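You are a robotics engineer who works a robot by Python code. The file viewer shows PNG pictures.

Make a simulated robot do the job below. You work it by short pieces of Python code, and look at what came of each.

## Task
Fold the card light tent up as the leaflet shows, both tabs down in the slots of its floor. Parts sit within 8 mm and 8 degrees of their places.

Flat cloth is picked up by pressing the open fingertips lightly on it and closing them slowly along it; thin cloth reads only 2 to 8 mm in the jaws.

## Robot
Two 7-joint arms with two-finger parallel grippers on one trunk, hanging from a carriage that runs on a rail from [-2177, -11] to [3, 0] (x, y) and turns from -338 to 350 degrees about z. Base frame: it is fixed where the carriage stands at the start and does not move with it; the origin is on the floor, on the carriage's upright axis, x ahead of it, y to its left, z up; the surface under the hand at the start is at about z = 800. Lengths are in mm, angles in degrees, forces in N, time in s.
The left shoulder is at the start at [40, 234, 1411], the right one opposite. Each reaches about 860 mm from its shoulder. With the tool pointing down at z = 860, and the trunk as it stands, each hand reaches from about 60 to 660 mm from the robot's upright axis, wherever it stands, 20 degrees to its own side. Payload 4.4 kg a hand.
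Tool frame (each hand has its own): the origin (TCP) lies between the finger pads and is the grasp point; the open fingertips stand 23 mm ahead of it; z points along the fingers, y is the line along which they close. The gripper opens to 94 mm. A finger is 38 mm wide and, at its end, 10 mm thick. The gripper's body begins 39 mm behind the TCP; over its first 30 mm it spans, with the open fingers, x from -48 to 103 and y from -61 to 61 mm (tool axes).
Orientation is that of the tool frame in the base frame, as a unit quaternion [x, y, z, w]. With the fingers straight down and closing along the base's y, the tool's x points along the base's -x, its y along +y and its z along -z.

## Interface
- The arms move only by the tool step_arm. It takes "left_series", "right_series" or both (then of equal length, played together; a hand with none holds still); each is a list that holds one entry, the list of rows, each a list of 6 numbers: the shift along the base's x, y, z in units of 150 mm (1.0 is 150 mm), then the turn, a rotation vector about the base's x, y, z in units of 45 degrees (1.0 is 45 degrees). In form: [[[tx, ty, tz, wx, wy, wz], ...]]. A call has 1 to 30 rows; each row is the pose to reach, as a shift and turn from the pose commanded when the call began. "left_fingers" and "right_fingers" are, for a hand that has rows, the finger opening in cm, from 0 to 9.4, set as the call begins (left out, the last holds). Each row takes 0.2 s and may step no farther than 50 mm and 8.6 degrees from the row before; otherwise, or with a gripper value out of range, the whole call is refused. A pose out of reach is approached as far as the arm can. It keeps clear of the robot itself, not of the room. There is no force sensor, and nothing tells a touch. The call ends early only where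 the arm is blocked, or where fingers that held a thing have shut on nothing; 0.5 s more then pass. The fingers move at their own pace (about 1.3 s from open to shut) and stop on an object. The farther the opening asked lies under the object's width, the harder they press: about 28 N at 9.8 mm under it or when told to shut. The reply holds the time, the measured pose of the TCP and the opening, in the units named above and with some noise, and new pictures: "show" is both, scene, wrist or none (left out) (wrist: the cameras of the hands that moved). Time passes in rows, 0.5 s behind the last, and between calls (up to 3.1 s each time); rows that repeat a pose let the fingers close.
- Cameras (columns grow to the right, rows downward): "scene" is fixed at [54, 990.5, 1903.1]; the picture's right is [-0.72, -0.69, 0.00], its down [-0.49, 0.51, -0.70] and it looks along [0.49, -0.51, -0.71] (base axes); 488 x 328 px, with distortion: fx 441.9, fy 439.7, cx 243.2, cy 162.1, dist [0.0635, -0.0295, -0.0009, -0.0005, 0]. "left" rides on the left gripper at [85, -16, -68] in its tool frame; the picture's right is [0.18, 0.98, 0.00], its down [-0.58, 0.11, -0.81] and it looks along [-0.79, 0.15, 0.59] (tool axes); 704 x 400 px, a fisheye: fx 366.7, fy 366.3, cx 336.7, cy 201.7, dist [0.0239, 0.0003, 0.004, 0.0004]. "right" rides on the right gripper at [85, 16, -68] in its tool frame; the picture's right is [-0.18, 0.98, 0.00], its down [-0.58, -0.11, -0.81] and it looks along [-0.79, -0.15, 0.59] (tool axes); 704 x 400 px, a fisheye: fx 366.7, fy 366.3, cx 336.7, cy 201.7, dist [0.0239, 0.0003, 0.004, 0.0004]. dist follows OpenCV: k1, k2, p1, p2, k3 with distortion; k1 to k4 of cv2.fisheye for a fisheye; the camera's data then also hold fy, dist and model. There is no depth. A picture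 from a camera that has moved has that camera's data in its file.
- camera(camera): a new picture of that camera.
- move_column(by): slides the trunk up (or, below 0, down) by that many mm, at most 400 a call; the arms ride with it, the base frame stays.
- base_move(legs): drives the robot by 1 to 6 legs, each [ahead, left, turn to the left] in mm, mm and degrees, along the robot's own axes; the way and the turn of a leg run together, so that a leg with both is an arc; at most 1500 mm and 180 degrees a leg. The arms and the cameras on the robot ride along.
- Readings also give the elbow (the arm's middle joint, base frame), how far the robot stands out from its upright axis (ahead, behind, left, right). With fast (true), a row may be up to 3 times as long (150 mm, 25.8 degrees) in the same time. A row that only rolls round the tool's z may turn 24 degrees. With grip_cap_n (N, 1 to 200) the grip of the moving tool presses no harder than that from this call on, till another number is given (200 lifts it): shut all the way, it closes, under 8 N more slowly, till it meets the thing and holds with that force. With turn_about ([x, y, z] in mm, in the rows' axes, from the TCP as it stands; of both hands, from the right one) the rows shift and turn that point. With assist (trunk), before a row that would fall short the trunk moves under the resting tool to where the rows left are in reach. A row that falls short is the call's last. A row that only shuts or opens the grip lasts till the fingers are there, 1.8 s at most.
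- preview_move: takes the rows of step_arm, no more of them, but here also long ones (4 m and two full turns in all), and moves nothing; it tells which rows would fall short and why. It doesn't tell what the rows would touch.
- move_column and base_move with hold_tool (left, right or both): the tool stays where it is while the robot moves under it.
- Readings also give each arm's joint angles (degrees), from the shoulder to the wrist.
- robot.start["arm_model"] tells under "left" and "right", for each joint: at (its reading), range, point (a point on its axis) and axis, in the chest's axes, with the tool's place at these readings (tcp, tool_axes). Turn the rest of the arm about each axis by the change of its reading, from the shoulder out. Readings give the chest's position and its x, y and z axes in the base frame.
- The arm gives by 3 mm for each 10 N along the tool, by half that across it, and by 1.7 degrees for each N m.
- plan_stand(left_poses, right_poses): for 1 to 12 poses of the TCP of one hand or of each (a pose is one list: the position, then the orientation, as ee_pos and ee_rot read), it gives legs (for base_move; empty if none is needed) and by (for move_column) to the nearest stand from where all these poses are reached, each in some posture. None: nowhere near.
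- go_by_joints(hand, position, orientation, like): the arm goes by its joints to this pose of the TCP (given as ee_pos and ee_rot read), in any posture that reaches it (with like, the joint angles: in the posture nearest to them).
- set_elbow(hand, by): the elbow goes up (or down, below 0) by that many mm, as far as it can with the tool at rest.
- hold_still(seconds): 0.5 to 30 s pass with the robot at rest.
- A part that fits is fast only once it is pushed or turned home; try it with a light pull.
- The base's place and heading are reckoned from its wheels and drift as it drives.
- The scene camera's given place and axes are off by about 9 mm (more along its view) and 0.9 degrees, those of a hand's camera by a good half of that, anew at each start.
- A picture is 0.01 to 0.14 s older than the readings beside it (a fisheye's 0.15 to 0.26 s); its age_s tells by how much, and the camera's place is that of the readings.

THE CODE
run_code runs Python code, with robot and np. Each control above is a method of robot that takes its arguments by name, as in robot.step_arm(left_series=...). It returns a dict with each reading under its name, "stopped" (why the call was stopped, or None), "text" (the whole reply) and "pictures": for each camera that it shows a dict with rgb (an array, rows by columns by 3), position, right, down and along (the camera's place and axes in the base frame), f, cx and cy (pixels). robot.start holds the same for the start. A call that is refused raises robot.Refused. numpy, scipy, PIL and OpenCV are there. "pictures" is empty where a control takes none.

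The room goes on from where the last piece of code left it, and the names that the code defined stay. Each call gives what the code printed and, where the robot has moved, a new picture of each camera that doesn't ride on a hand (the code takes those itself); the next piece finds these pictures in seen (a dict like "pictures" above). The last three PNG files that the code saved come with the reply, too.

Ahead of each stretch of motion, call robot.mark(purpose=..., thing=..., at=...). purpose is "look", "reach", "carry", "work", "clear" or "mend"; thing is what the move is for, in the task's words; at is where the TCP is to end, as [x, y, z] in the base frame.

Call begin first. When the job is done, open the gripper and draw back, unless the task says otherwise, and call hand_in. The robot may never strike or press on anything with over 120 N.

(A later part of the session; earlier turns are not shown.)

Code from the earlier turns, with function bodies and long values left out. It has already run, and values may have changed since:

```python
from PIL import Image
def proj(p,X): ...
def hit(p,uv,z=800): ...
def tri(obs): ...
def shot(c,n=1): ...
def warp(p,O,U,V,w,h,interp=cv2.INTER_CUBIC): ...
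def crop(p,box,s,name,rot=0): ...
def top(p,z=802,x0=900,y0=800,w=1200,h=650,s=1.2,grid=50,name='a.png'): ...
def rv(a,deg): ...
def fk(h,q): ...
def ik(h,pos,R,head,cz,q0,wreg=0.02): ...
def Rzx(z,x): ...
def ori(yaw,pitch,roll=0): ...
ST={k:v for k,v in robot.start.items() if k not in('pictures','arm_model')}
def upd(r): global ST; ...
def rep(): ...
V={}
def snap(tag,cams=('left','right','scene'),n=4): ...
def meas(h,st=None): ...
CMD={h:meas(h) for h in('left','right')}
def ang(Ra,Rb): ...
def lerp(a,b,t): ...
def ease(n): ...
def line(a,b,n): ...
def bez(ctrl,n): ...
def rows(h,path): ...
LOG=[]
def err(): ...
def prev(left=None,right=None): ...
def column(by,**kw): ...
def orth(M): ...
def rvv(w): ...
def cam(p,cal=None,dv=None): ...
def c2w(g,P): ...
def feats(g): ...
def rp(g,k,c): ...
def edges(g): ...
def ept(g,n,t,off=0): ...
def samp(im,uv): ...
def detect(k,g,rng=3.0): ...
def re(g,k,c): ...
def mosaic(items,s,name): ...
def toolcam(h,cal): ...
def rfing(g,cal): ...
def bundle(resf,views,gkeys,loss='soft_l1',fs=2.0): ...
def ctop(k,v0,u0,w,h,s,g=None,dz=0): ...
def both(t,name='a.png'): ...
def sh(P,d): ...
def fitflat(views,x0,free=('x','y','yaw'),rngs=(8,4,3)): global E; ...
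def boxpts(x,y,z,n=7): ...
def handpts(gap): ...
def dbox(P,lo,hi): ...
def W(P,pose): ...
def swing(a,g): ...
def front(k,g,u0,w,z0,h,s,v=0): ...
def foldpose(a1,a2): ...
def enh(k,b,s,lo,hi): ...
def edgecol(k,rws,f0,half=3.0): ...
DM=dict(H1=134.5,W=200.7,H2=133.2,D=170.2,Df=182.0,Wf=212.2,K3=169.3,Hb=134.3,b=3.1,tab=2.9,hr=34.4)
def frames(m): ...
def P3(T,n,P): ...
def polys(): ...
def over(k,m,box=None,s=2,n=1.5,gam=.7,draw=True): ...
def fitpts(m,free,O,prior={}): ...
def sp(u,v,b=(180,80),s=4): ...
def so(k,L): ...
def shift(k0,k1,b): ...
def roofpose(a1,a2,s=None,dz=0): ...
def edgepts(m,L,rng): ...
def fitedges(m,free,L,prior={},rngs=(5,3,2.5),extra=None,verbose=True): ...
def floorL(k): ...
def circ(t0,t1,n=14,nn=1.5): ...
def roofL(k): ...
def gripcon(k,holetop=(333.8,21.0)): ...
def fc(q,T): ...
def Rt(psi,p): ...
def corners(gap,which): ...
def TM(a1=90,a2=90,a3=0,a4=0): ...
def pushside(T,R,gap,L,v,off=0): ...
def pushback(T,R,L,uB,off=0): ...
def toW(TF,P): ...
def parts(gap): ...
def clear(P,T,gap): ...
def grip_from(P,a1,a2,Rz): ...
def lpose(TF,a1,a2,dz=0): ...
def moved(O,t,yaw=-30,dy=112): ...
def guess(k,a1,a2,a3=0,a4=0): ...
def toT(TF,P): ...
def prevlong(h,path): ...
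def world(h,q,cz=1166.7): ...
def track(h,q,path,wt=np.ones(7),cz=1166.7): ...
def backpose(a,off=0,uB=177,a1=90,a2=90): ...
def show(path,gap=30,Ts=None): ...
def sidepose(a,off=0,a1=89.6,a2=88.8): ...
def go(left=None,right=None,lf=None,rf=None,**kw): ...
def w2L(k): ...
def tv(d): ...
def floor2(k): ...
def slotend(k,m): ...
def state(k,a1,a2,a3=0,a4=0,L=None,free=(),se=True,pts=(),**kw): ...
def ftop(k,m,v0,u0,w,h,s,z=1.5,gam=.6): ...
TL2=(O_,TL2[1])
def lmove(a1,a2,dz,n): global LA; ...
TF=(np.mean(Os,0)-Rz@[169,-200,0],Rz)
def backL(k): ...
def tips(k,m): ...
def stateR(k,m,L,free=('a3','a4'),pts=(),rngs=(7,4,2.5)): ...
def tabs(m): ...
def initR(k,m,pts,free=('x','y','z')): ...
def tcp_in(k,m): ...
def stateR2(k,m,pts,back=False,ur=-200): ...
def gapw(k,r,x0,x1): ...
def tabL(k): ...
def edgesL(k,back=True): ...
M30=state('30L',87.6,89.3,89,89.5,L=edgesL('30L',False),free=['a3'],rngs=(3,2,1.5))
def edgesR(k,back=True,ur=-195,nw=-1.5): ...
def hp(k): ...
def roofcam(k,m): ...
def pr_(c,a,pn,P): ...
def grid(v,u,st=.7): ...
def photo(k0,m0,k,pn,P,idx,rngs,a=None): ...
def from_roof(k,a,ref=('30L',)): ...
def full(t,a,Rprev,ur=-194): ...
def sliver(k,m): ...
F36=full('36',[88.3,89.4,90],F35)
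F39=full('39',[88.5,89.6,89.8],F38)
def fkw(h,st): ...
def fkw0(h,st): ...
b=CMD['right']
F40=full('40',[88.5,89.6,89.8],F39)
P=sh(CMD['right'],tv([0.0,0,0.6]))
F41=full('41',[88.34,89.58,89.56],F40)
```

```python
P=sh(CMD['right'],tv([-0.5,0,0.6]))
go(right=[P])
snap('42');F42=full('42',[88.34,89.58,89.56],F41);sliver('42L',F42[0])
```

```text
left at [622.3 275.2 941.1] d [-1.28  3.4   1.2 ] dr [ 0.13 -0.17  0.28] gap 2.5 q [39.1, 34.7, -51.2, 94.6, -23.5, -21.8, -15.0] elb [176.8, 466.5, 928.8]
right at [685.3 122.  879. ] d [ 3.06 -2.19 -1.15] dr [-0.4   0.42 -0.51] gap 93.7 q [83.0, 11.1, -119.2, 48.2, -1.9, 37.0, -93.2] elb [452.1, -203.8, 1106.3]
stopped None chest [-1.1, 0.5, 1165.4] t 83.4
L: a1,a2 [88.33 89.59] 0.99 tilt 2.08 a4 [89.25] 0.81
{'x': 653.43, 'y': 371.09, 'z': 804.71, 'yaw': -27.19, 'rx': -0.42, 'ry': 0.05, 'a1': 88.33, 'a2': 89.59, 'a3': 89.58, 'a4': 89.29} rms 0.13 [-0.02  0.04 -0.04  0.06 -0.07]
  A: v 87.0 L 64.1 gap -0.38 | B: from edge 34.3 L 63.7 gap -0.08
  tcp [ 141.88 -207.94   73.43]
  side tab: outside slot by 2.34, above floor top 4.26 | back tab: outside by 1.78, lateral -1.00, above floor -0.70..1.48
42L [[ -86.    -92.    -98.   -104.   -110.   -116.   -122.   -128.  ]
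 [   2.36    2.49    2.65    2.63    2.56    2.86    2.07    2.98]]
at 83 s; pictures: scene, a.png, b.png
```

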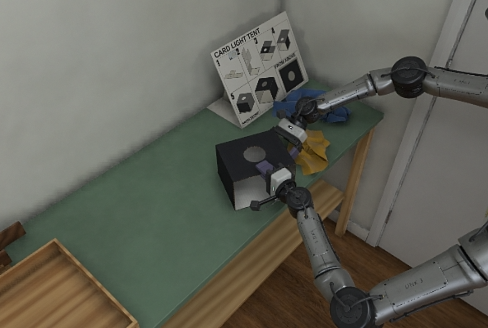

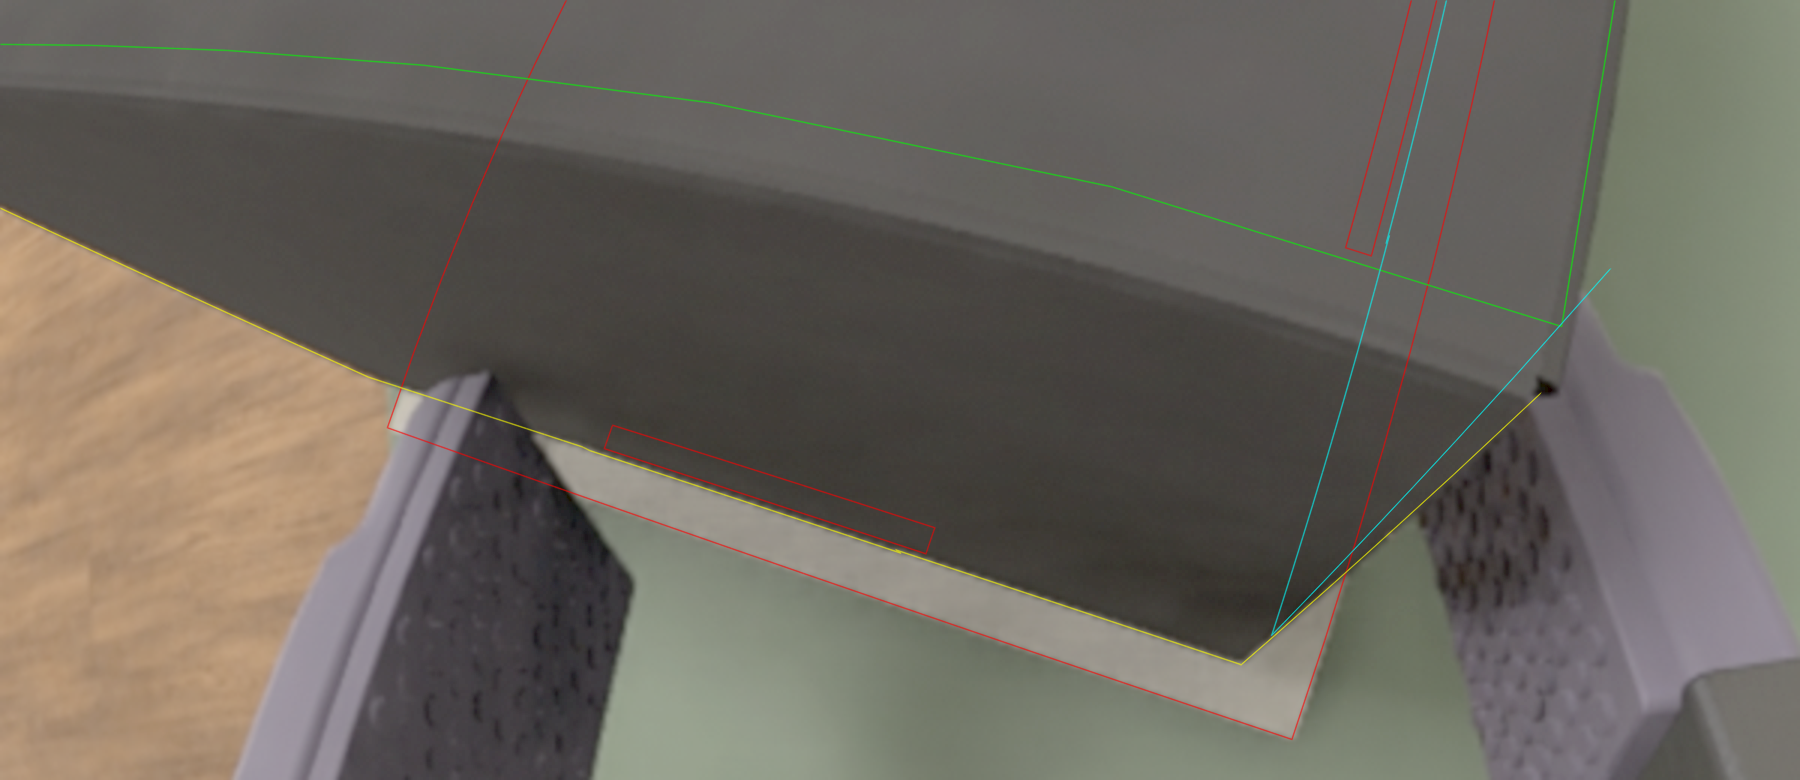

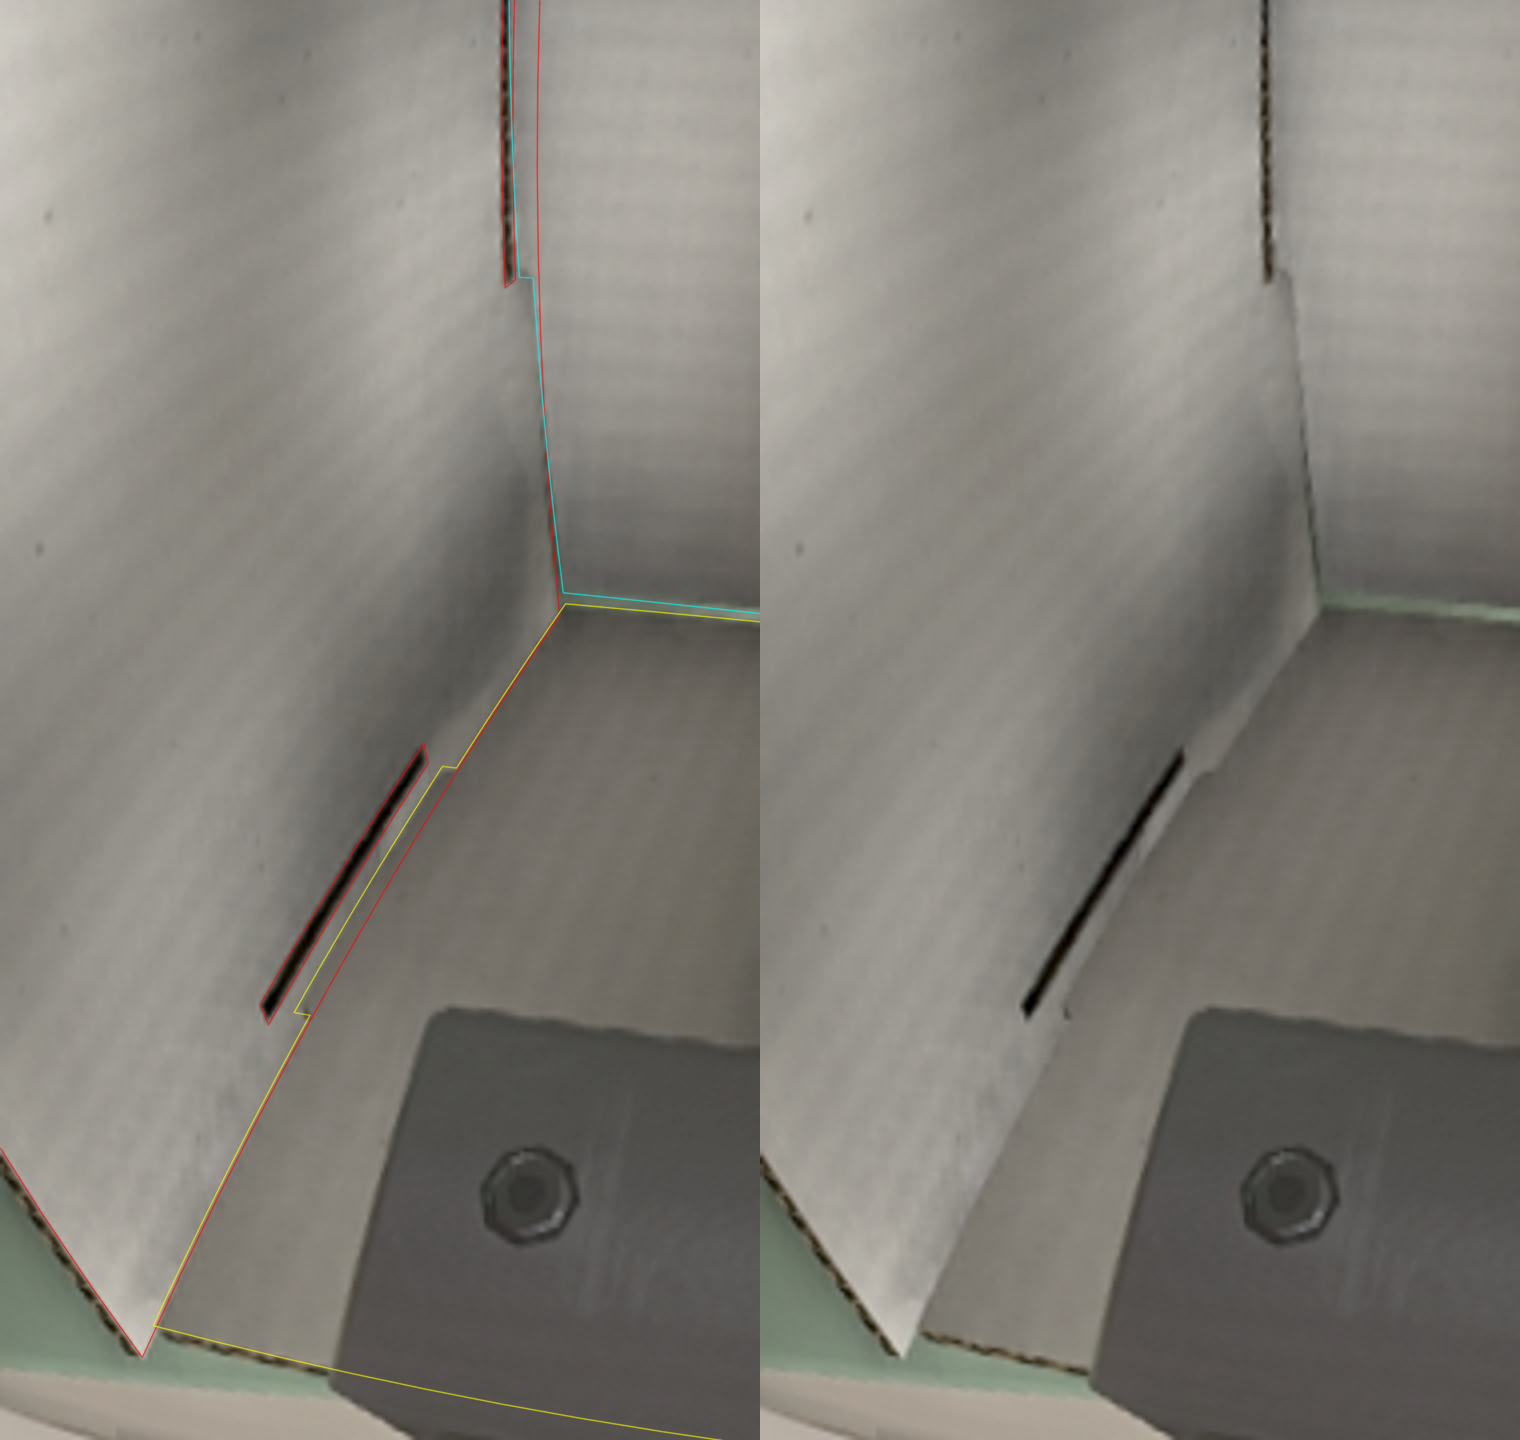

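```python
print(DM)
for i in range(28,43):
    F=globals().get('F%d'%i)
    if F is None: continue
    try:
        m=F[0];print(i,{k:round(float(m[k]),2) for k in ('a1','a2','a3','a4')},'tilt %.2f'%(180-m['a1']-m['a2']),'a4R %.2f'%F[1]['a4'],'lagR',TF[1].T@F[2])
    except Exception as e: print(i,e)
print(len(LOG))
for c,s in LOG[-18:]:
    kl=[k for k in s if 'pos' in k]
    print(np.round(toT(TF,c['left'])[0],2),np.round(TF[1].T@(np.array(s['left_ee_pos'])-c['left'][0]),1) if 'left_ee_pos' in s else kl,np.round(toT(TF,c['right'])[0],2),np.round(TF[1].T@(np.array(s['right_ee_pos'])-c['right'][0]),1) if 'right_ee_pos' in s else '')
```

```text
{'H1': 134.5, 'W': 200.7, 'H2': 133.2, 'D': 170.2, 'Df': 182.0, 'Wf': 212.2, 'K3': 170.0, 'Hb': 133.4, 'b': 3.1, 'tab': 2.9, 'hr': 34.4}
31 {'a1': 88.38, 'a2': 89.43, 'a3': 90.0, 'a4': 92.15} tilt 2.19 a4R 91.90 lagR [ 0.89 -1.01 -0.61]
32 {'a1': 88.44, 'a2': 89.49, 'a3': 89.73, 'a4': 91.78} tilt 2.07 a4R 91.45 lagR [-1.16  0.03 -1.2 ]
33 {'a1': 88.47, 'a2': 89.45, 'a3': 89.98, 'a4': 90.52} tilt 2.08 a4R 90.00 lagR [ 0.42  0.36 -0.26]
34 {'a1': 88.43, 'a2': 89.49, 'a3': 89.7, 'a4': 90.55} tilt 2.09 a4R 89.26 lagR [-0.05  0.65 -0.2 ]
35 {'a1': 88.42, 'a2': 89.55, 'a3': 90.66, 'a4': 90.7} tilt 2.03 a4R 88.85 lagR [ 1.24 -0.11  0.05]
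36 {'a1': 88.53, 'a2': 89.38, 'a3': 89.5, 'a4': 87.65} tilt 2.09 a4R 87.77 lagR [1.12 0.92 0.89]
37 {'a1': 88.47, 'a2': 89.5, 'a3': 89.6, 'a4': 87.67} tilt 2.03 a4R 87.76 lagR [ 3.42 -1.23  1.56]
38 {'a1': 88.3, 'a2': 89.59, 'a3': 89.58, 'a4': 88.54} tilt 2.11 a4R 88.51 lagR [ 4.34 -1.05  0.81]
39 {'a1': 88.35, 'a2': 89.57, 'a3': 89.52, 'a4': 88.66} tilt 2.08 a4R 88.74 lagR [ 5.82 -0.96  0.96]
40 {'a1': 88.34, 'a2': 89.58, 'a3': 89.56, 'a4': 89.23} tilt 2.08 a4R 89.36 lagR [ 4.26 -1.11  0.06]
41 {'a1': 88.33, 'a2': 89.59, 'a3': 89.58, 'a4': 89.23} tilt 2.08 a4R 89.34 lagR [ 4.26 -1.11 -0.54]
42 {'a1': 88.33, 'a2': 89.59, 'a3': 89.58, 'a4': 89.25} tilt 2.08 a4R 89.29 lagR [ 3.51 -0.93 -0.59]
40
[  15.09 -105.77  133.87] [-0.2 -0.1 -0.5] [ 104.11 -233.67   65.97] [0.8 0.8 0.7]
[  15.09 -105.77  133.37] [-0.2  1.3  1.2] [ 152.36 -214.55   76.27] [0.7 1.  0.8]
[  15.09 -105.77  133.37] [-0.3  1.5  1.2] [ 145.36 -209.55   68.27] [ 3.5 -1.1  0.1]
[ 15.14 -99.53 139.7 ] [-1.2  1.1 -1.5] [ 145.36 -203.85   77.07] [ 1.4 -1.3 -1.4]
[ 15.16 -97.36 140.77] [-0.2  0.8 -0.1] [ 141.76 -201.75   82.07] [ 2.  -1.3 -1.5]
[ 15.15 -98.22 140.19] [-0.2  2.3 -0.2] [ 137.86 -204.05   81.57] [ 1.5 -1.7 -1.9]
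[ 15.14 -99.36 138.5 ] [-1.1  1.   0.8] [ 137.16 -204.35   78.77] [ 1.1 -0.4 -1.2]
[ 15.14 -99.36 138.5 ] [-0.8  0.9  0.6] [ 139.36 -204.35   78.27] [-1.4 -0.2 -1. ]
[ 15.14 -99.36 138.5 ] [ 0.8  1.1 -0.6] [ 141.36 -204.35   77.77] [ 0.3  1.  -0.1]
[ 15.14 -99.36 138.5 ] [ 0.8  1.1 -0.6] [ 142.21 -204.35   77.47] [ 0.   1.4 -0.9]
[  15.13 -100.69  137.19] [0.9 2.  0.6] [ 143.01 -204.35   74.97] [ 2.1  0.8 -0.8]
[ 15.14 -99.69 138.89] [ 0.5  1.2 -0.7] [ 143.01 -204.85   77.77] [0.7 1.5 1.2]
[  15.13 -100.32  137.81] [-0.7  1.8  1.7] [ 138.51 -204.85   75.47] [ 3.2 -0.9  1.5]
[  15.14 -100.07  138.32] [-2.2  2.2  1.2] [ 136.81 -204.85   76.77] [ 4.7 -1.2  0.2]
[  15.14 -100.07  138.32] [-2.4  2.4  1.2] [ 134.81 -204.85   76.77] [ 6.2 -1.2  0.3]
[  15.14 -100.07  138.32] [-2.7  2.3  1.2] [ 135.01 -204.85   77.37] [ 4.1 -0.1 -0. ]
[  15.14 -100.07  138.32] [-2.7  2.3  1.2] [ 135.01 -204.85   77.97] [ 4.1 -0.1 -0.6]
[  15.14 -100.07  138.32] [-2.7  2.4  1.2] [ 134.51 -204.85   78.57] [ 3.7 -0.6 -1.1]
at 83 s; pictures: none, as the robot has not moved
```

```python
P=sh(CMD['right'],tv([0,-1.3,0]))
go(right=line(CMD['right'],P,3))
snap('43');F43=full('43',[88.34,89.58,89.0],F42);sliver('43L',F43[0])
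```

```text
left at [622.3 274.4 941. ] d [-1.28  2.6   1.1 ] dr [ 0.19 -0.12  0.1 ] gap 2.5 q [39.1, 34.6, -51.2, 94.5, -23.5, -21.6, -15.0] elb [177.2, 466.2, 930.1]
right at [682.5 121.2 880.3] d [ 0.85 -1.83  0.15] dr [-0.33  0.41 -0.33] gap 93.7 q [83.3, 11.4, -119.2, 49.1, -2.0, 36.7, -93.1] elb [452.3, -206.6, 1106.0]
stopped None chest [-1.1, 0.5, 1165.4] t 84.3
L: a1,a2 [88.39 89.54] 0.98 tilt 2.07 a4 [92.18] 0.67
{'x': 654.05, 'y': 370.55, 'z': 804.89, 'yaw': -27.38, 'rx': -0.42, 'ry': 0.02, 'a1': 88.39, 'a2': 89.54, 'a3': 89.12, 'a4': 91.8} rms 0.13 [ 0.03  0.01  0.02  0.05  0.07 -0.13]
  A: v 84.5 L 64.0 gap -0.30 | B: from edge 34.3 L 63.5 gap -0.08
  tcp [ 139.45 -208.28   73.54]
  side tab: outside slot by 3.55, above floor top 4.28 | back tab: outside by -5.18, lateral -1.13, above floor -0.62..1.55
43L [[ -86.    -92.    -98.   -104.   -110.   -116.   -122.   -128.  ]
 [   0.13   -0.16   -0.23    0.04    0.02   -0.03   -0.03   -0.38]]
at 84 s; pictures: scene, a.png, b.png
```

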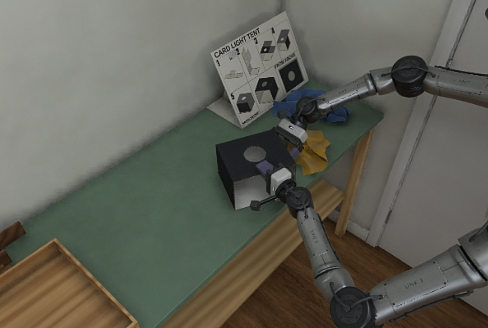

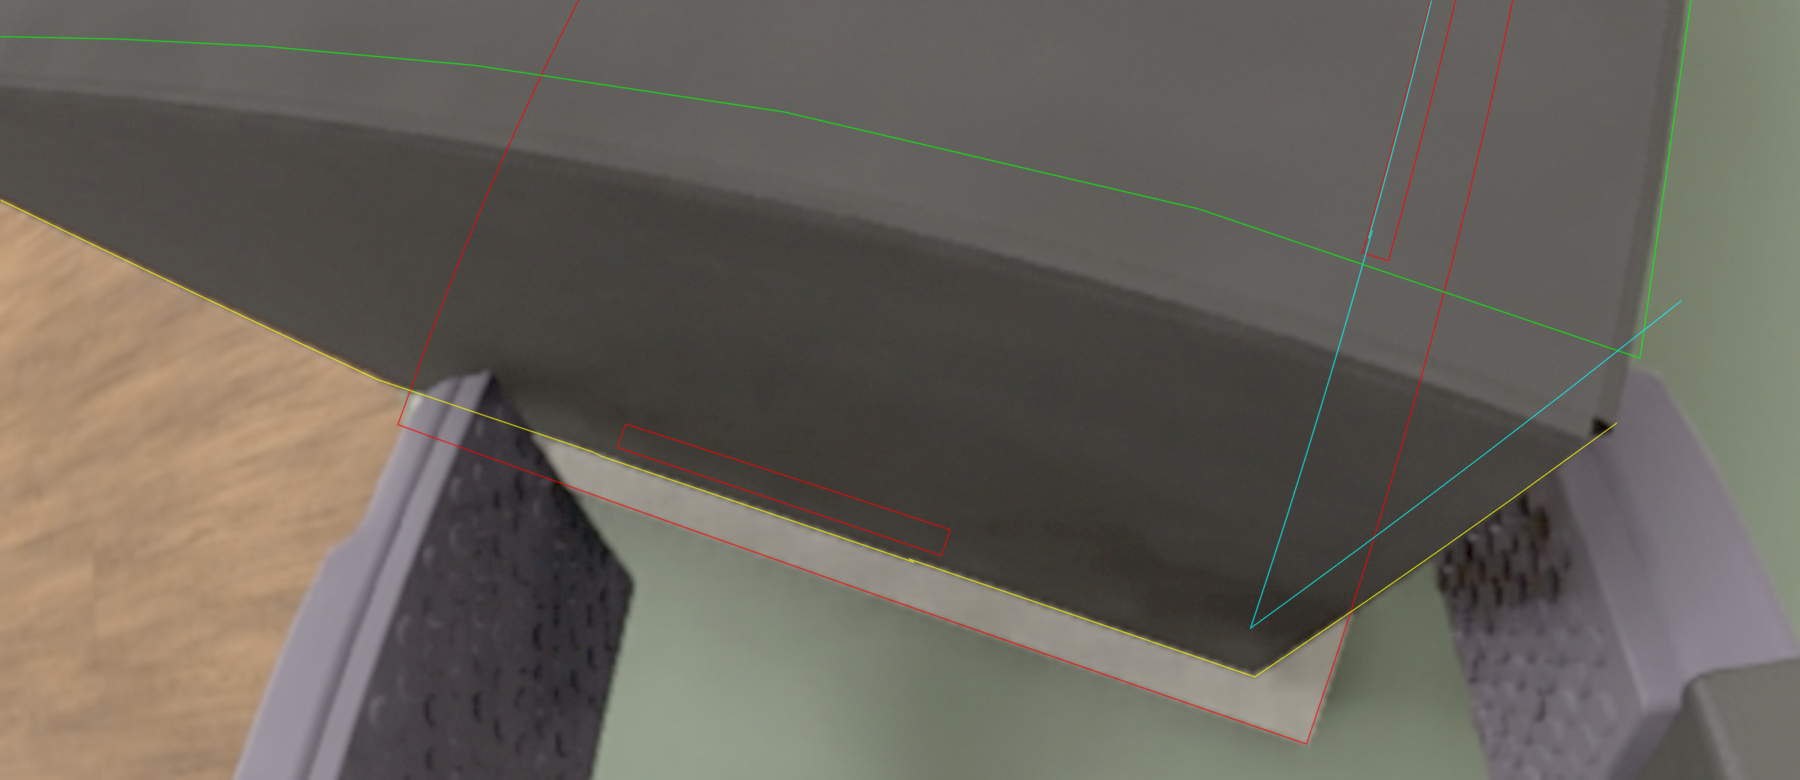

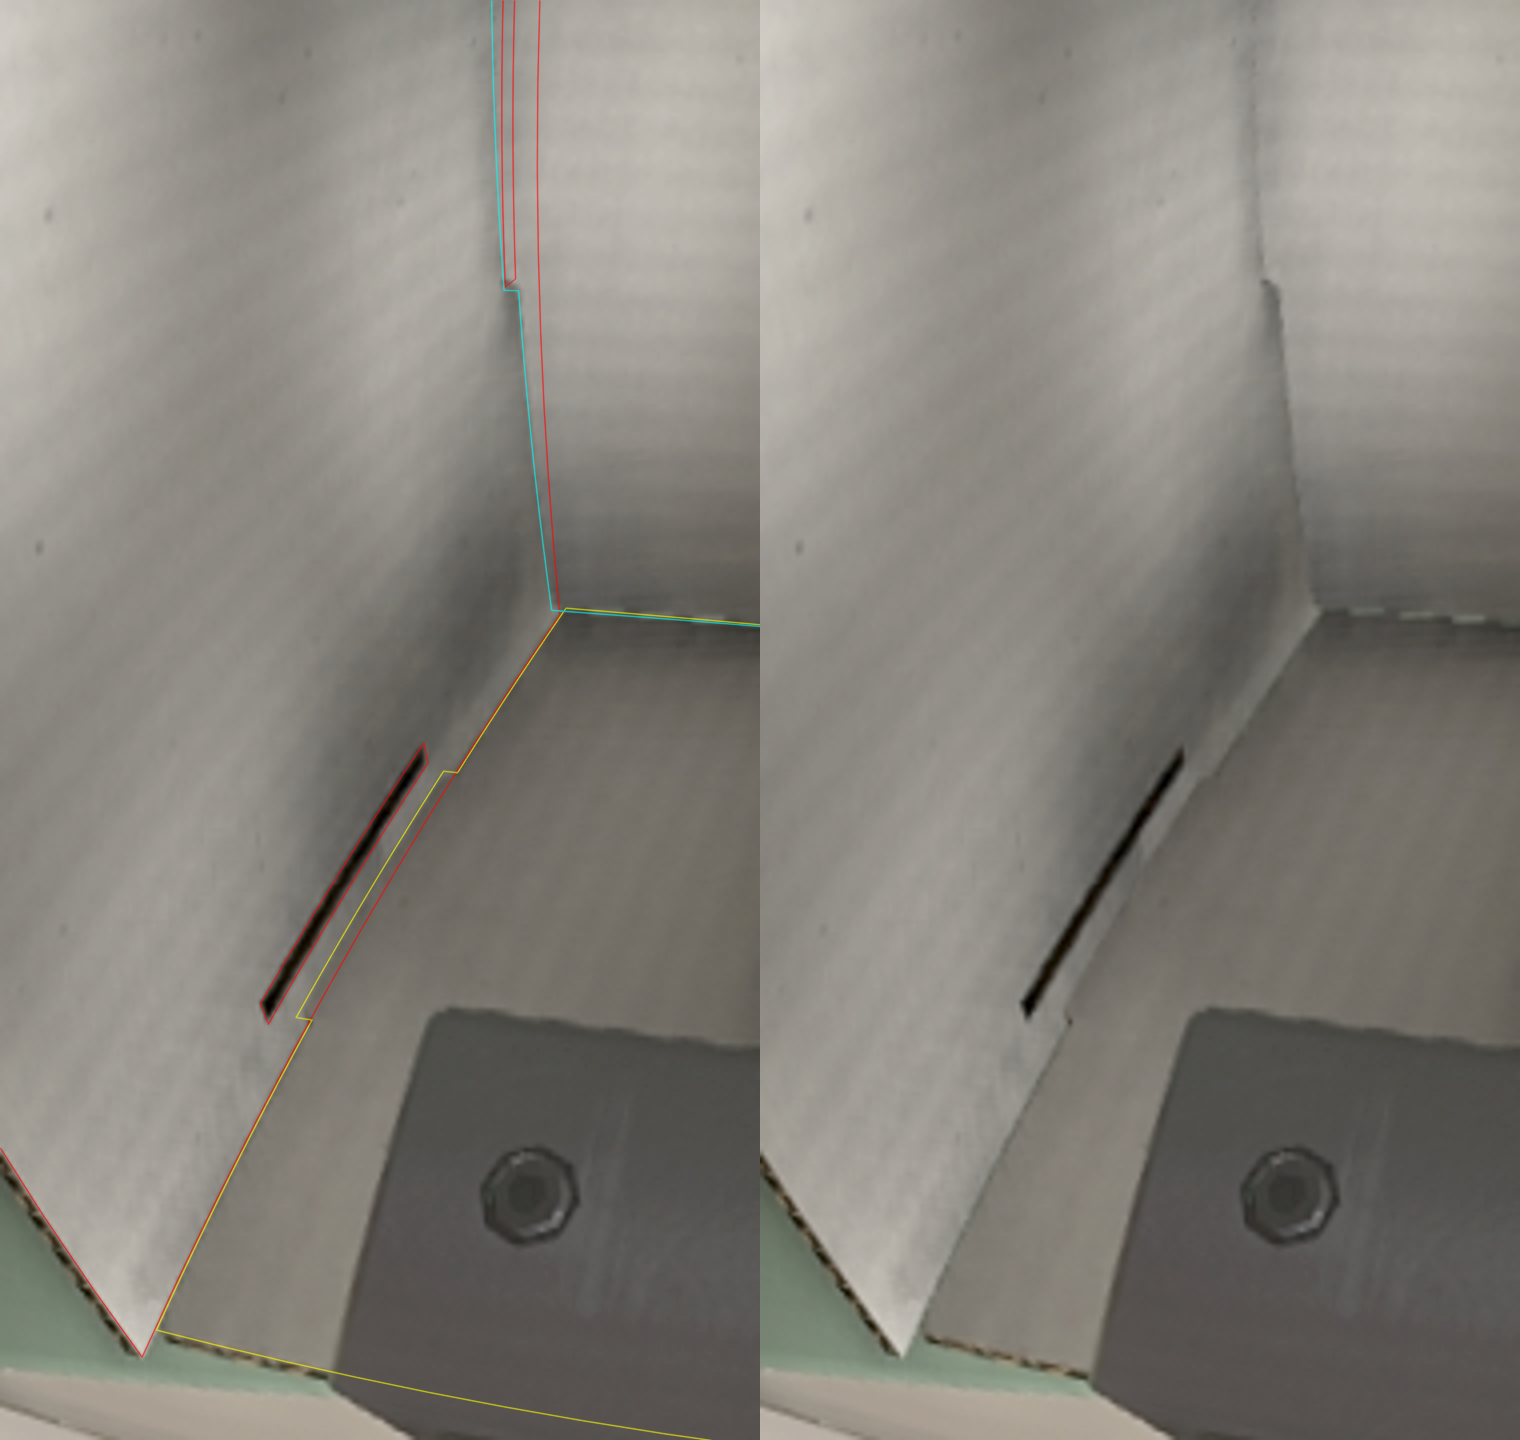

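```python
for i in range(31,44):
    F=globals().get('F%d'%i);m=F[0];T=frames(m);T2=frames(F[1])
    C=[[0,0,0],[0,-212,0],[182,-212,0],[182,0,0]]
    st=V['%dL'%i]['st']
    print(i,'xy %.1f %.1f yaw %.2f'%(m['x'],m['y'],m['yaw']),'z',P3(T,'f',C)[:,2]-801.5,'| R: %.1f %.1f %.2f'%(F[1]['x'],F[1]['y'],F[1]['yaw']),P3(T2,'f',C)[1:3,2]-801.5,st['left_joint angles'],st['right_joint angles'])
print(ST.keys())
```

```text
31 xy 657.4 371.7 yaw -27.32 z [0.28 0.28 0.74 0.74] | R: 656.4 370.3 -27.27 [4.94 5.24] [39.2, 34.6, -51.2, 94.4, -23.3, -21.8, -14.9] [83.2, 10.9, -119.6, 47.9, -1.3, 37.5, -93.7]
32 xy 657.0 371.8 yaw -27.01 z [0.61 0.86 1.53 1.28] | R: 655.6 370.8 -27.02 [4.84 5.51] [39.0, 34.4, -51.0, 94.4, -23.7, -22.0, -14.9] [82.9, 10.5, -119.5, 46.9, -1.3, 38.1, -93.8]
33 xy 657.7 371.4 yaw -26.98 z [0.37 0.17 0.21 0.42] | R: 657.2 370.0 -27.06 [4.28 4.57] [39.2, 34.4, -51.2, 94.3, -23.5, -22.2, -15.0] [82.7, 10.3, -119.3, 45.8, -1.4, 39.0, -94.1]
34 xy 657.7 371.3 yaw -26.98 z [0.39 0.16 0.23 0.45] | R: 656.8 370.8 -26.98 [3.51 3.61] [39.2, 34.4, -51.2, 94.3, -23.5, -22.2, -15.0] [82.6, 10.3, -119.2, 45.7, -1.4, 39.1, -94.1]
35 xy 658.0 371.2 yaw -26.87 z [ 0.69 -0.24  0.31  1.24] | R: 657.2 368.4 -26.92 [3.59 3.64] [39.0, 34.2, -51.0, 94.3, -23.9, -22.2, -15.1] [82.1, 10.0, -119.0, 44.7, -1.5, 39.6, -94.3]
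36 xy 657.7 370.6 yaw -26.88 z [0.31 0.44 1.45 1.32] | R: 656.6 370.9 -26.79 [5.79 5.82] [39.0, 34.3, -50.9, 94.4, -23.7, -22.2, -15.0] [82.6, 10.4, -119.2, 45.6, -1.6, 39.1, -93.8]
37 xy 657.3 371.6 yaw -26.99 z [0.63 0.28 0.68 1.03] | R: 654.9 370.2 -27.10 [5.99 5.49] [39.1, 34.5, -51.2, 94.5, -23.6, -22.1, -15.1] [82.6, 10.7, -119.0, 46.6, -1.7, 38.0, -93.8]
38 xy 656.4 371.8 yaw -27.32 z [0.81 0.37 0.59 1.03] | R: 655.9 370.3 -27.30 [4.97 4.52] [39.1, 34.7, -51.2, 94.5, -23.5, -21.8, -15.0] [82.9, 11.1, -119.1, 47.7, -1.8, 37.2, -93.5]
39 xy 656.5 372.0 yaw -27.33 z [0.83 0.47 0.88 1.24] | R: 656.2 370.5 -27.44 [5.12 4.69] [39.1, 34.8, -51.2, 94.6, -23.4, -21.8, -15.0] [82.9, 11.1, -119.1, 47.9, -1.8, 37.0, -93.3]
40 xy 656.0 372.2 yaw -27.31 z [0.86 0.56 0.78 1.08] | R: 655.0 370.5 -27.30 [4.89 4.62] [39.1, 34.7, -51.2, 94.6, -23.4, -21.8, -15.0] [82.9, 11.1, -119.1, 48.0, -1.9, 37.0, -93.3]
41 xy 656.0 372.2 yaw -27.30 z [0.86 0.55 0.78 1.08] | R: 655.1 370.5 -27.31 [4.54 4.34] [39.1, 34.7, -51.2, 94.6, -23.5, -21.8, -15.0] [82.9, 11.1, -119.1, 48.0, -1.9, 37.0, -93.3]
42 xy 656.1 372.2 yaw -27.24 z [0.84 0.47 0.88 1.26] | R: 653.4 371.1 -27.19 [4.78 4.63] [39.1, 34.7, -51.2, 94.6, -23.5, -21.8, -15.0] [83.0, 11.1, -119.2, 48.2, -1.9, 37.0, -93.2]
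43 xy 656.5 371.4 yaw -27.44 z [0.71 0.09 0.5  1.12] | R: 654.0 370.5 -27.38 [4.95 4.88] [39.1, 34.6, -51.2, 94.5, -23.5, -21.6, -15.0] [83.3, 11.4, -119.2, 49.1, -2.0, 36.7, -93.1]
dict_keys(['stopped', 'text', 'clock', 'left_ee_pos', 'left_ee_rot', 'left_finger_gap', 'left_joint angles', 'left_elbow', 'right_ee_pos', 'right_ee_rot', 'right_finger_gap', 'right_joint angles', 'right_elbow', "right joints allow a turn about the tool's z of", 'trunk travel left (down, up)', 'robot x, y, heading', 'stands out', 'chest position', 'chest axes'])
at 84 s; pictures: none, as the robot has not moved
```

```python
ims=[]
for i in (36,39,42,33,35,32,43):
    k='%dL'%i;sliver(k,globals()['F%d'%i][0])
    im=V[k]['flt'][0:90,115:145];im=np.clip((im-40)*1.9,0,255).astype(np.uint8)
    ims.append(np.array(Image.fromarray(im).resize((240,1080),Image.BICUBIC)))
sliver('26L',F36[0])
Image.fromarray(np.hstack(ims)).save('a.png')
c=cam(V['42L']);T=frames(F42[0]);print('cam in floor frame',T['f'][0].T@(c['position']-T['f'][1]))
for u in (-86,-128):
  print([proj(c,P3(T,'f',p))[0][0].round(2) for p in ([167.75,u,1.5],[168.5,u,1.5],[172.25,u,1.5],[172.25,u,-1.5],[168.5,u,2.5])])
```

```text
36L [[ -86.    -92.    -98.   -104.   -110.   -116.   -122.   -128.  ]
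 [   2.79    2.74    2.92    2.55    2.83    2.63    2.54    2.51]]
39L [[ -86.    -92.    -98.   -104.   -110.   -116.   -122.   -128.  ]
 [   2.81    2.84    2.91    2.68    2.75    3.26    2.9     3.13]]
42L [[ -86.    -92.    -98.   -104.   -110.   -116.   -122.   -128.  ]
 [   2.36    2.49    2.65    2.63    2.56    2.86    2.07    2.98]]
33L [[ -86.    -92.    -98.   -104.   -110.   -116.   -122.   -128.  ]
 [   0.29    0.33    0.58    0.87    1.05    1.3     1.36    1.72]]
35L [[ -86.    -92.    -98.   -104.   -110.   -116.   -122.   -128.  ]
 [   0.31    0.38    0.52    0.9     0.95    1.25    1.35    1.72]]
32L [[ -86.    -92.    -98.   -104.   -110.   -116.   -122.   -128.  ]
 [   0.45    0.12   -0.04    0.04    0.13    0.14   -0.02    0.05]]
43L [[ -86.    -92.    -98.   -104.   -110.   -116.   -122.   -128.  ]
 [   0.13   -0.16   -0.23    0.04    0.02   -0.03   -0.03   -0.38]]
26L [[ -86.    -92.    -98.   -104.   -110.   -116.   -122.   -128.  ]
 [   2.32    2.52    2.43    0.9     1.69    2.27    1.34    2.  ]]
cam in floor frame [-74.6  -35.18 121.2 ]
[np.float64(125.5), np.float64(125.99), np.float64(128.36), np.float64(124.54), np.float64(127.28)]
[np.float64(125.98), np.float64(126.42), np.float64(128.58), np.float64(124.98), np.float64(127.64)]
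at 84 s; pictures: a.png
```

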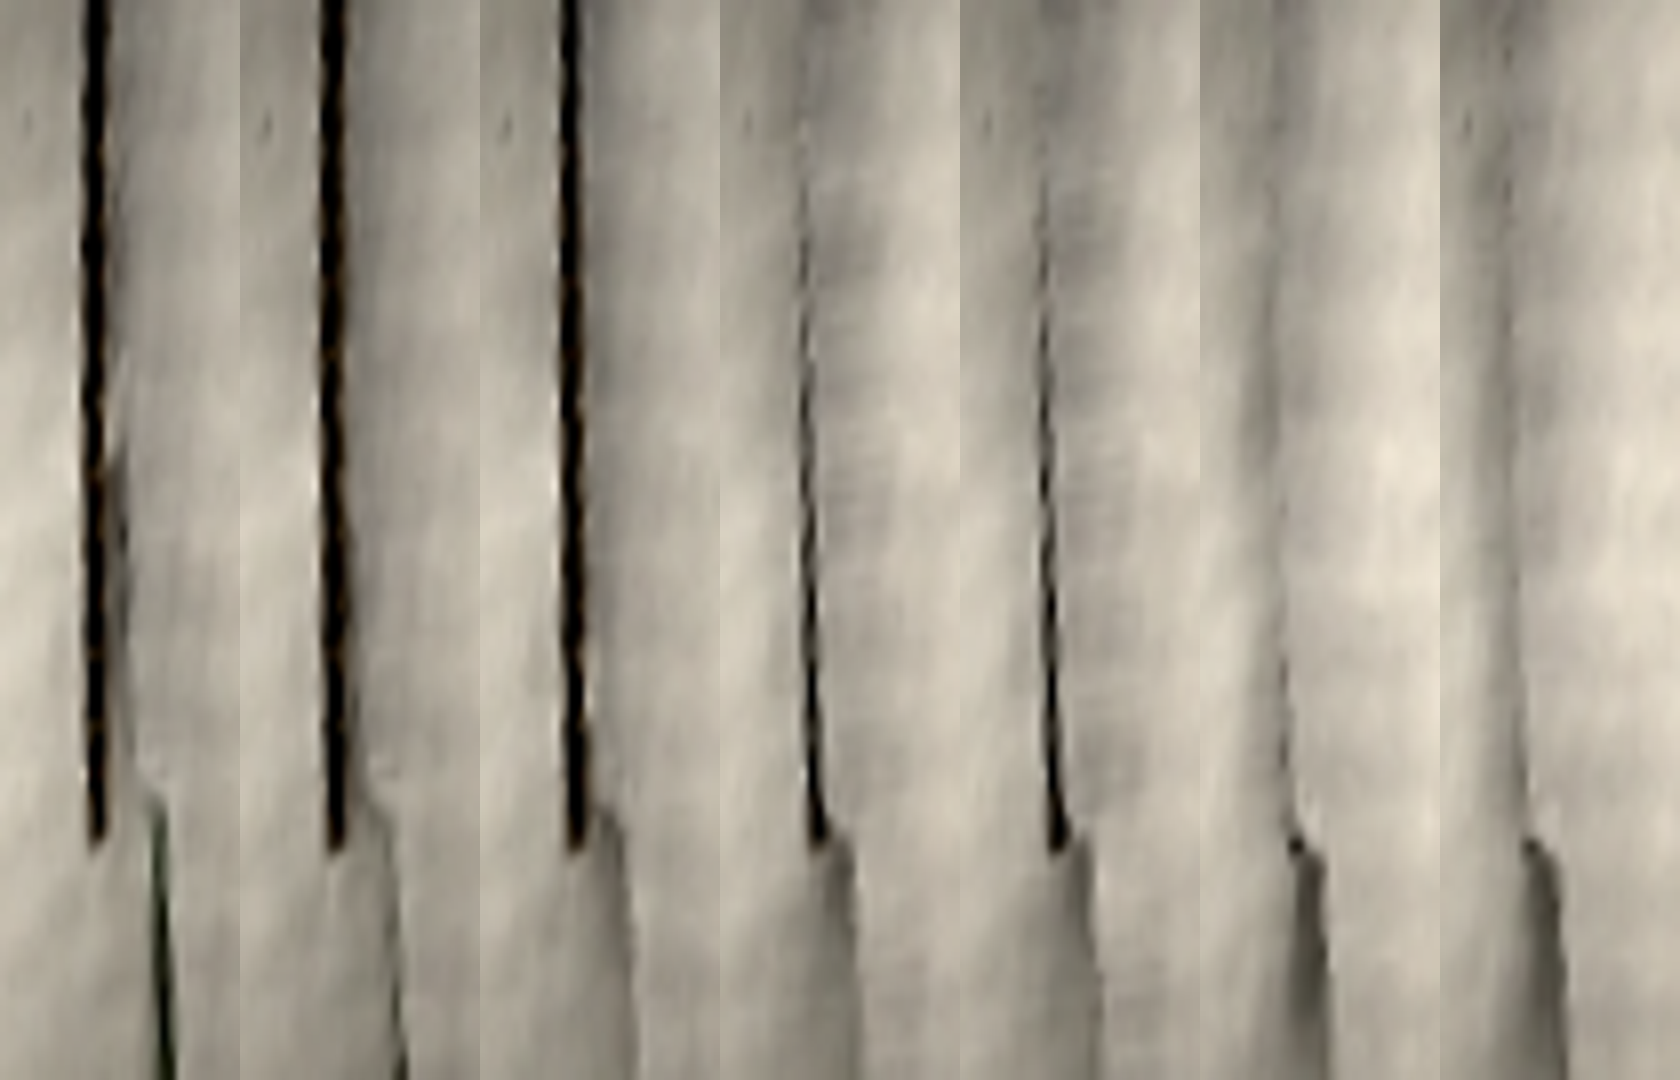

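```python
print(M30)
for a in ((86.6,90.3,-0.7),(86.9,90.6,-0.7)): print(toT(TF,lpose(TL2,*a))[0])
P=sh(CMD['right'],tv([5.0,0,0]))
robot.mark(purpose='mend',thing='back tab over its slot',at=[float(v) for v in P[0]])
L=lmove(86.6,90.3,-0.7,2)+lmove(86.9,90.6,-0.7,3)
go(left=L,right=line(CMD['right'],P,5))
snap('44');F44=full('44',[88.3,89.3,89.0],F43);sliver('44L',F44[0])
```

```text
{'x': 658.0177447684462, 'y': 371.52573035867607, 'z': 802.0440020972718, 'yaw': -27.456822704572485, 'rx': 0.05255114129547271, 'ry': 0.01938588388857737, 'a1': 88.0034121127196, 'a2': 88.9932626832676, 'a3': 89.65551056141105, 'a4': 89.6}
[ 15.14 -99.29 140.28]
[  15.14 -100.04  139.21]
left at [623.3 273.3 940.5] d [-0.29  1.48 -0.29] dr [ 0.37 -0.14  0.32] gap 2.5 q [39.4, 34.5, -51.5, 94.3, -23.1, -22.1, -15.1] elb [178.4, 465.8, 929.7]
right at [686.4 120.7 880.2] d [ 0.3  -0.06  0.05] dr [-0.15  0.28 -0.11] gap 93.7 q [82.9, 11.1, -118.9, 47.7, -2.2, 37.8, -93.6] elb [452.3, -202.7, 1102.9]
stopped None chest [-1.1, 0.5, 1165.4] t 85.8
L: a1,a2 [88.41 89.45] 0.99 tilt 2.15 a4 [91.63] 0.67
{'x': 657.58, 'y': 369.16, 'z': 805.15, 'yaw': -27.35, 'rx': -0.5, 'ry': 0.02, 'a1': 88.41, 'a2': 89.45, 'a3': 88.51, 'a4': 91.44} rms 0.19 [-0.08  0.03 -0.02  0.11 -0.02]
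  A: v 85.1 L 64.3 gap -0.62 | B: from edge 34.3 L 63.4 gap -0.08
  tcp [ 140.06 -208.51   73.59]
  side tab: outside slot by 5.21, above floor top 4.65 | back tab: outside by -3.87, lateral -1.35, above floor -0.56..1.69
44L [[ -86.    -92.    -98.   -104.   -110.   -116.   -122.   -128.  ]
 [   0.34   -0.09   -0.11    0.05    0.13    0.11    0.35    0.52]]
at 86 s; pictures: scene, a.png, b.png
```

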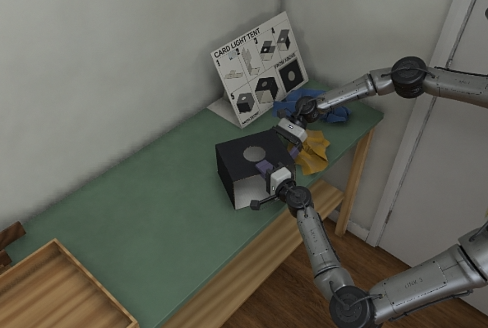

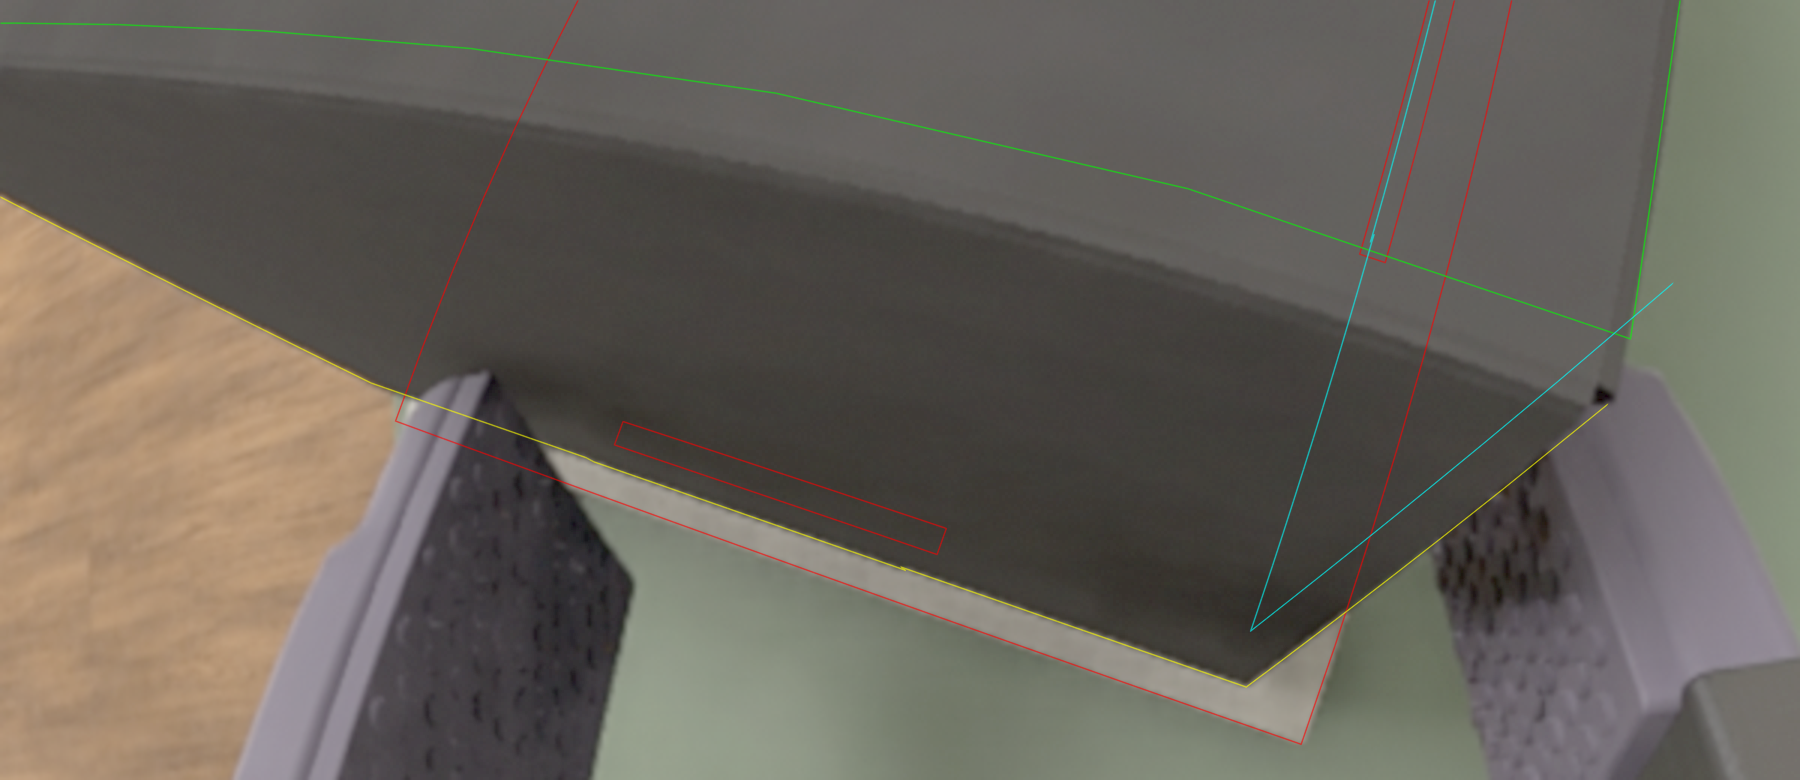

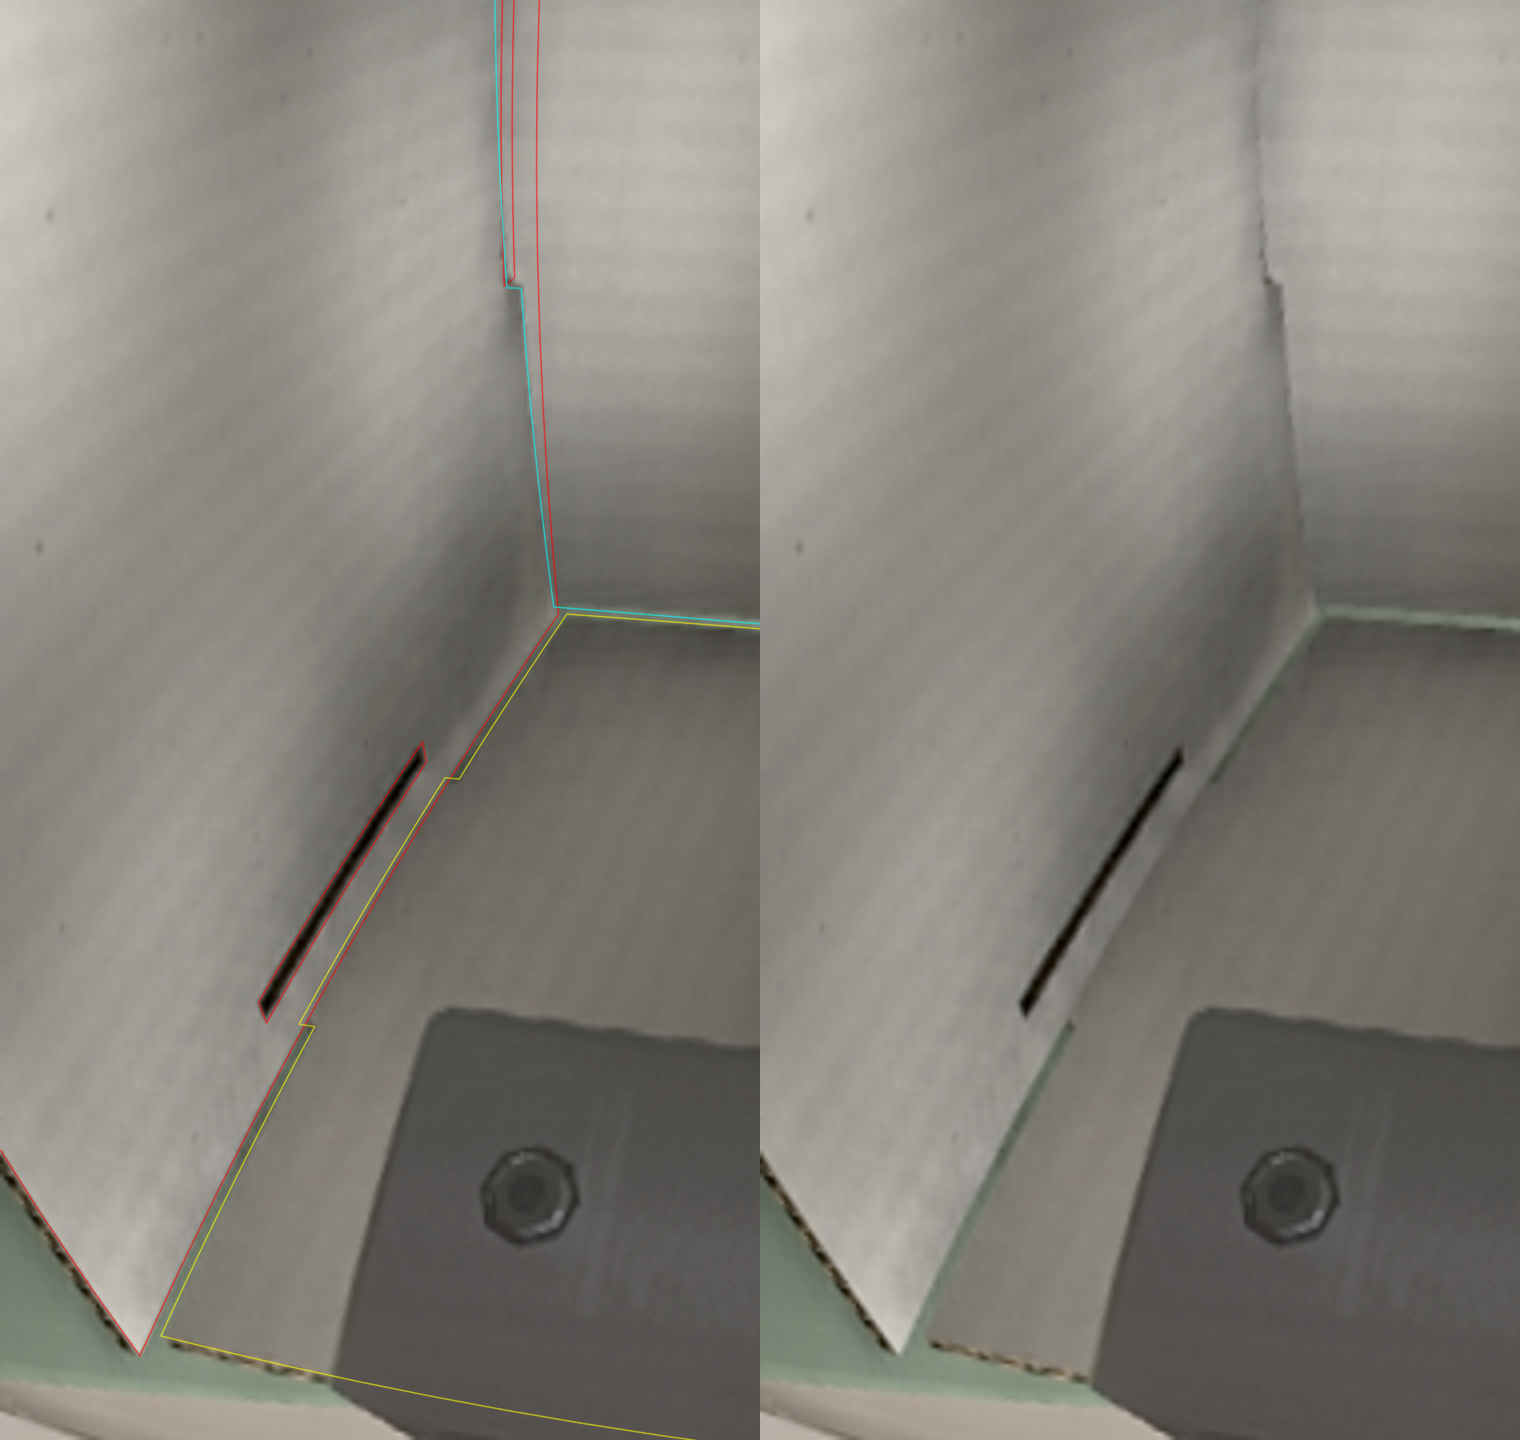

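```python
P=sh(CMD['right'],tv([2.0,0,0.3]))
go(right=line(CMD['right'],P,2))
snap('45');F45=full('45',[88.4,89.4,88.5],F44);sliver('45L',F45[0])
```

```text
left at [623.5 273.2 940.3] d [-0.09  1.38 -0.49] dr [ 0.31 -0.19  0.5 ] gap 2.5 q [39.4, 34.4, -51.4, 94.3, -23.2, -22.2, -15.1] elb [178.0, 467.0, 929.1]
right at [688.  120.  879.1] d [ 0.12  0.15 -1.35] dr [-0.08  0.21 -0.15] gap 93.7 q [82.8, 10.9, -118.8, 46.9, -2.2, 38.4, -93.6] elb [450.5, -200.1, 1102.5]
stopped None chest [-1.1, 0.5, 1165.4] t 86.6
L: a1,a2 [88.4  89.53] 0.99 tilt 2.07 a4 [89.95] 0.68
{'x': 657.87, 'y': 369.08, 'z': 803.94, 'yaw': -27.16, 'rx': -0.53, 'ry': 0.01, 'a1': 88.4, 'a2': 89.53, 'a3': 88.72, 'a4': 90.12} rms 0.15 [-0.04 -0.01 -0.02  0.02 -0.03]
  A: v 86.4 L 63.6 gap -0.42 | B: from edge 34.1 L 62.8 gap -0.08
  tcp [ 141.36 -208.48   73.97]
  side tab: outside slot by 4.50, above floor top 4.33 | back tab: outside by 0.12, lateral -1.14, above floor -0.72..1.44
45L [[ -86.    -92.    -98.   -104.   -110.   -116.   -122.   -128.  ]
 [   0.64    0.93    1.1     1.24    1.5     1.76    1.95    2.63]]
at 87 s; pictures: scene, a.png, b.png
```

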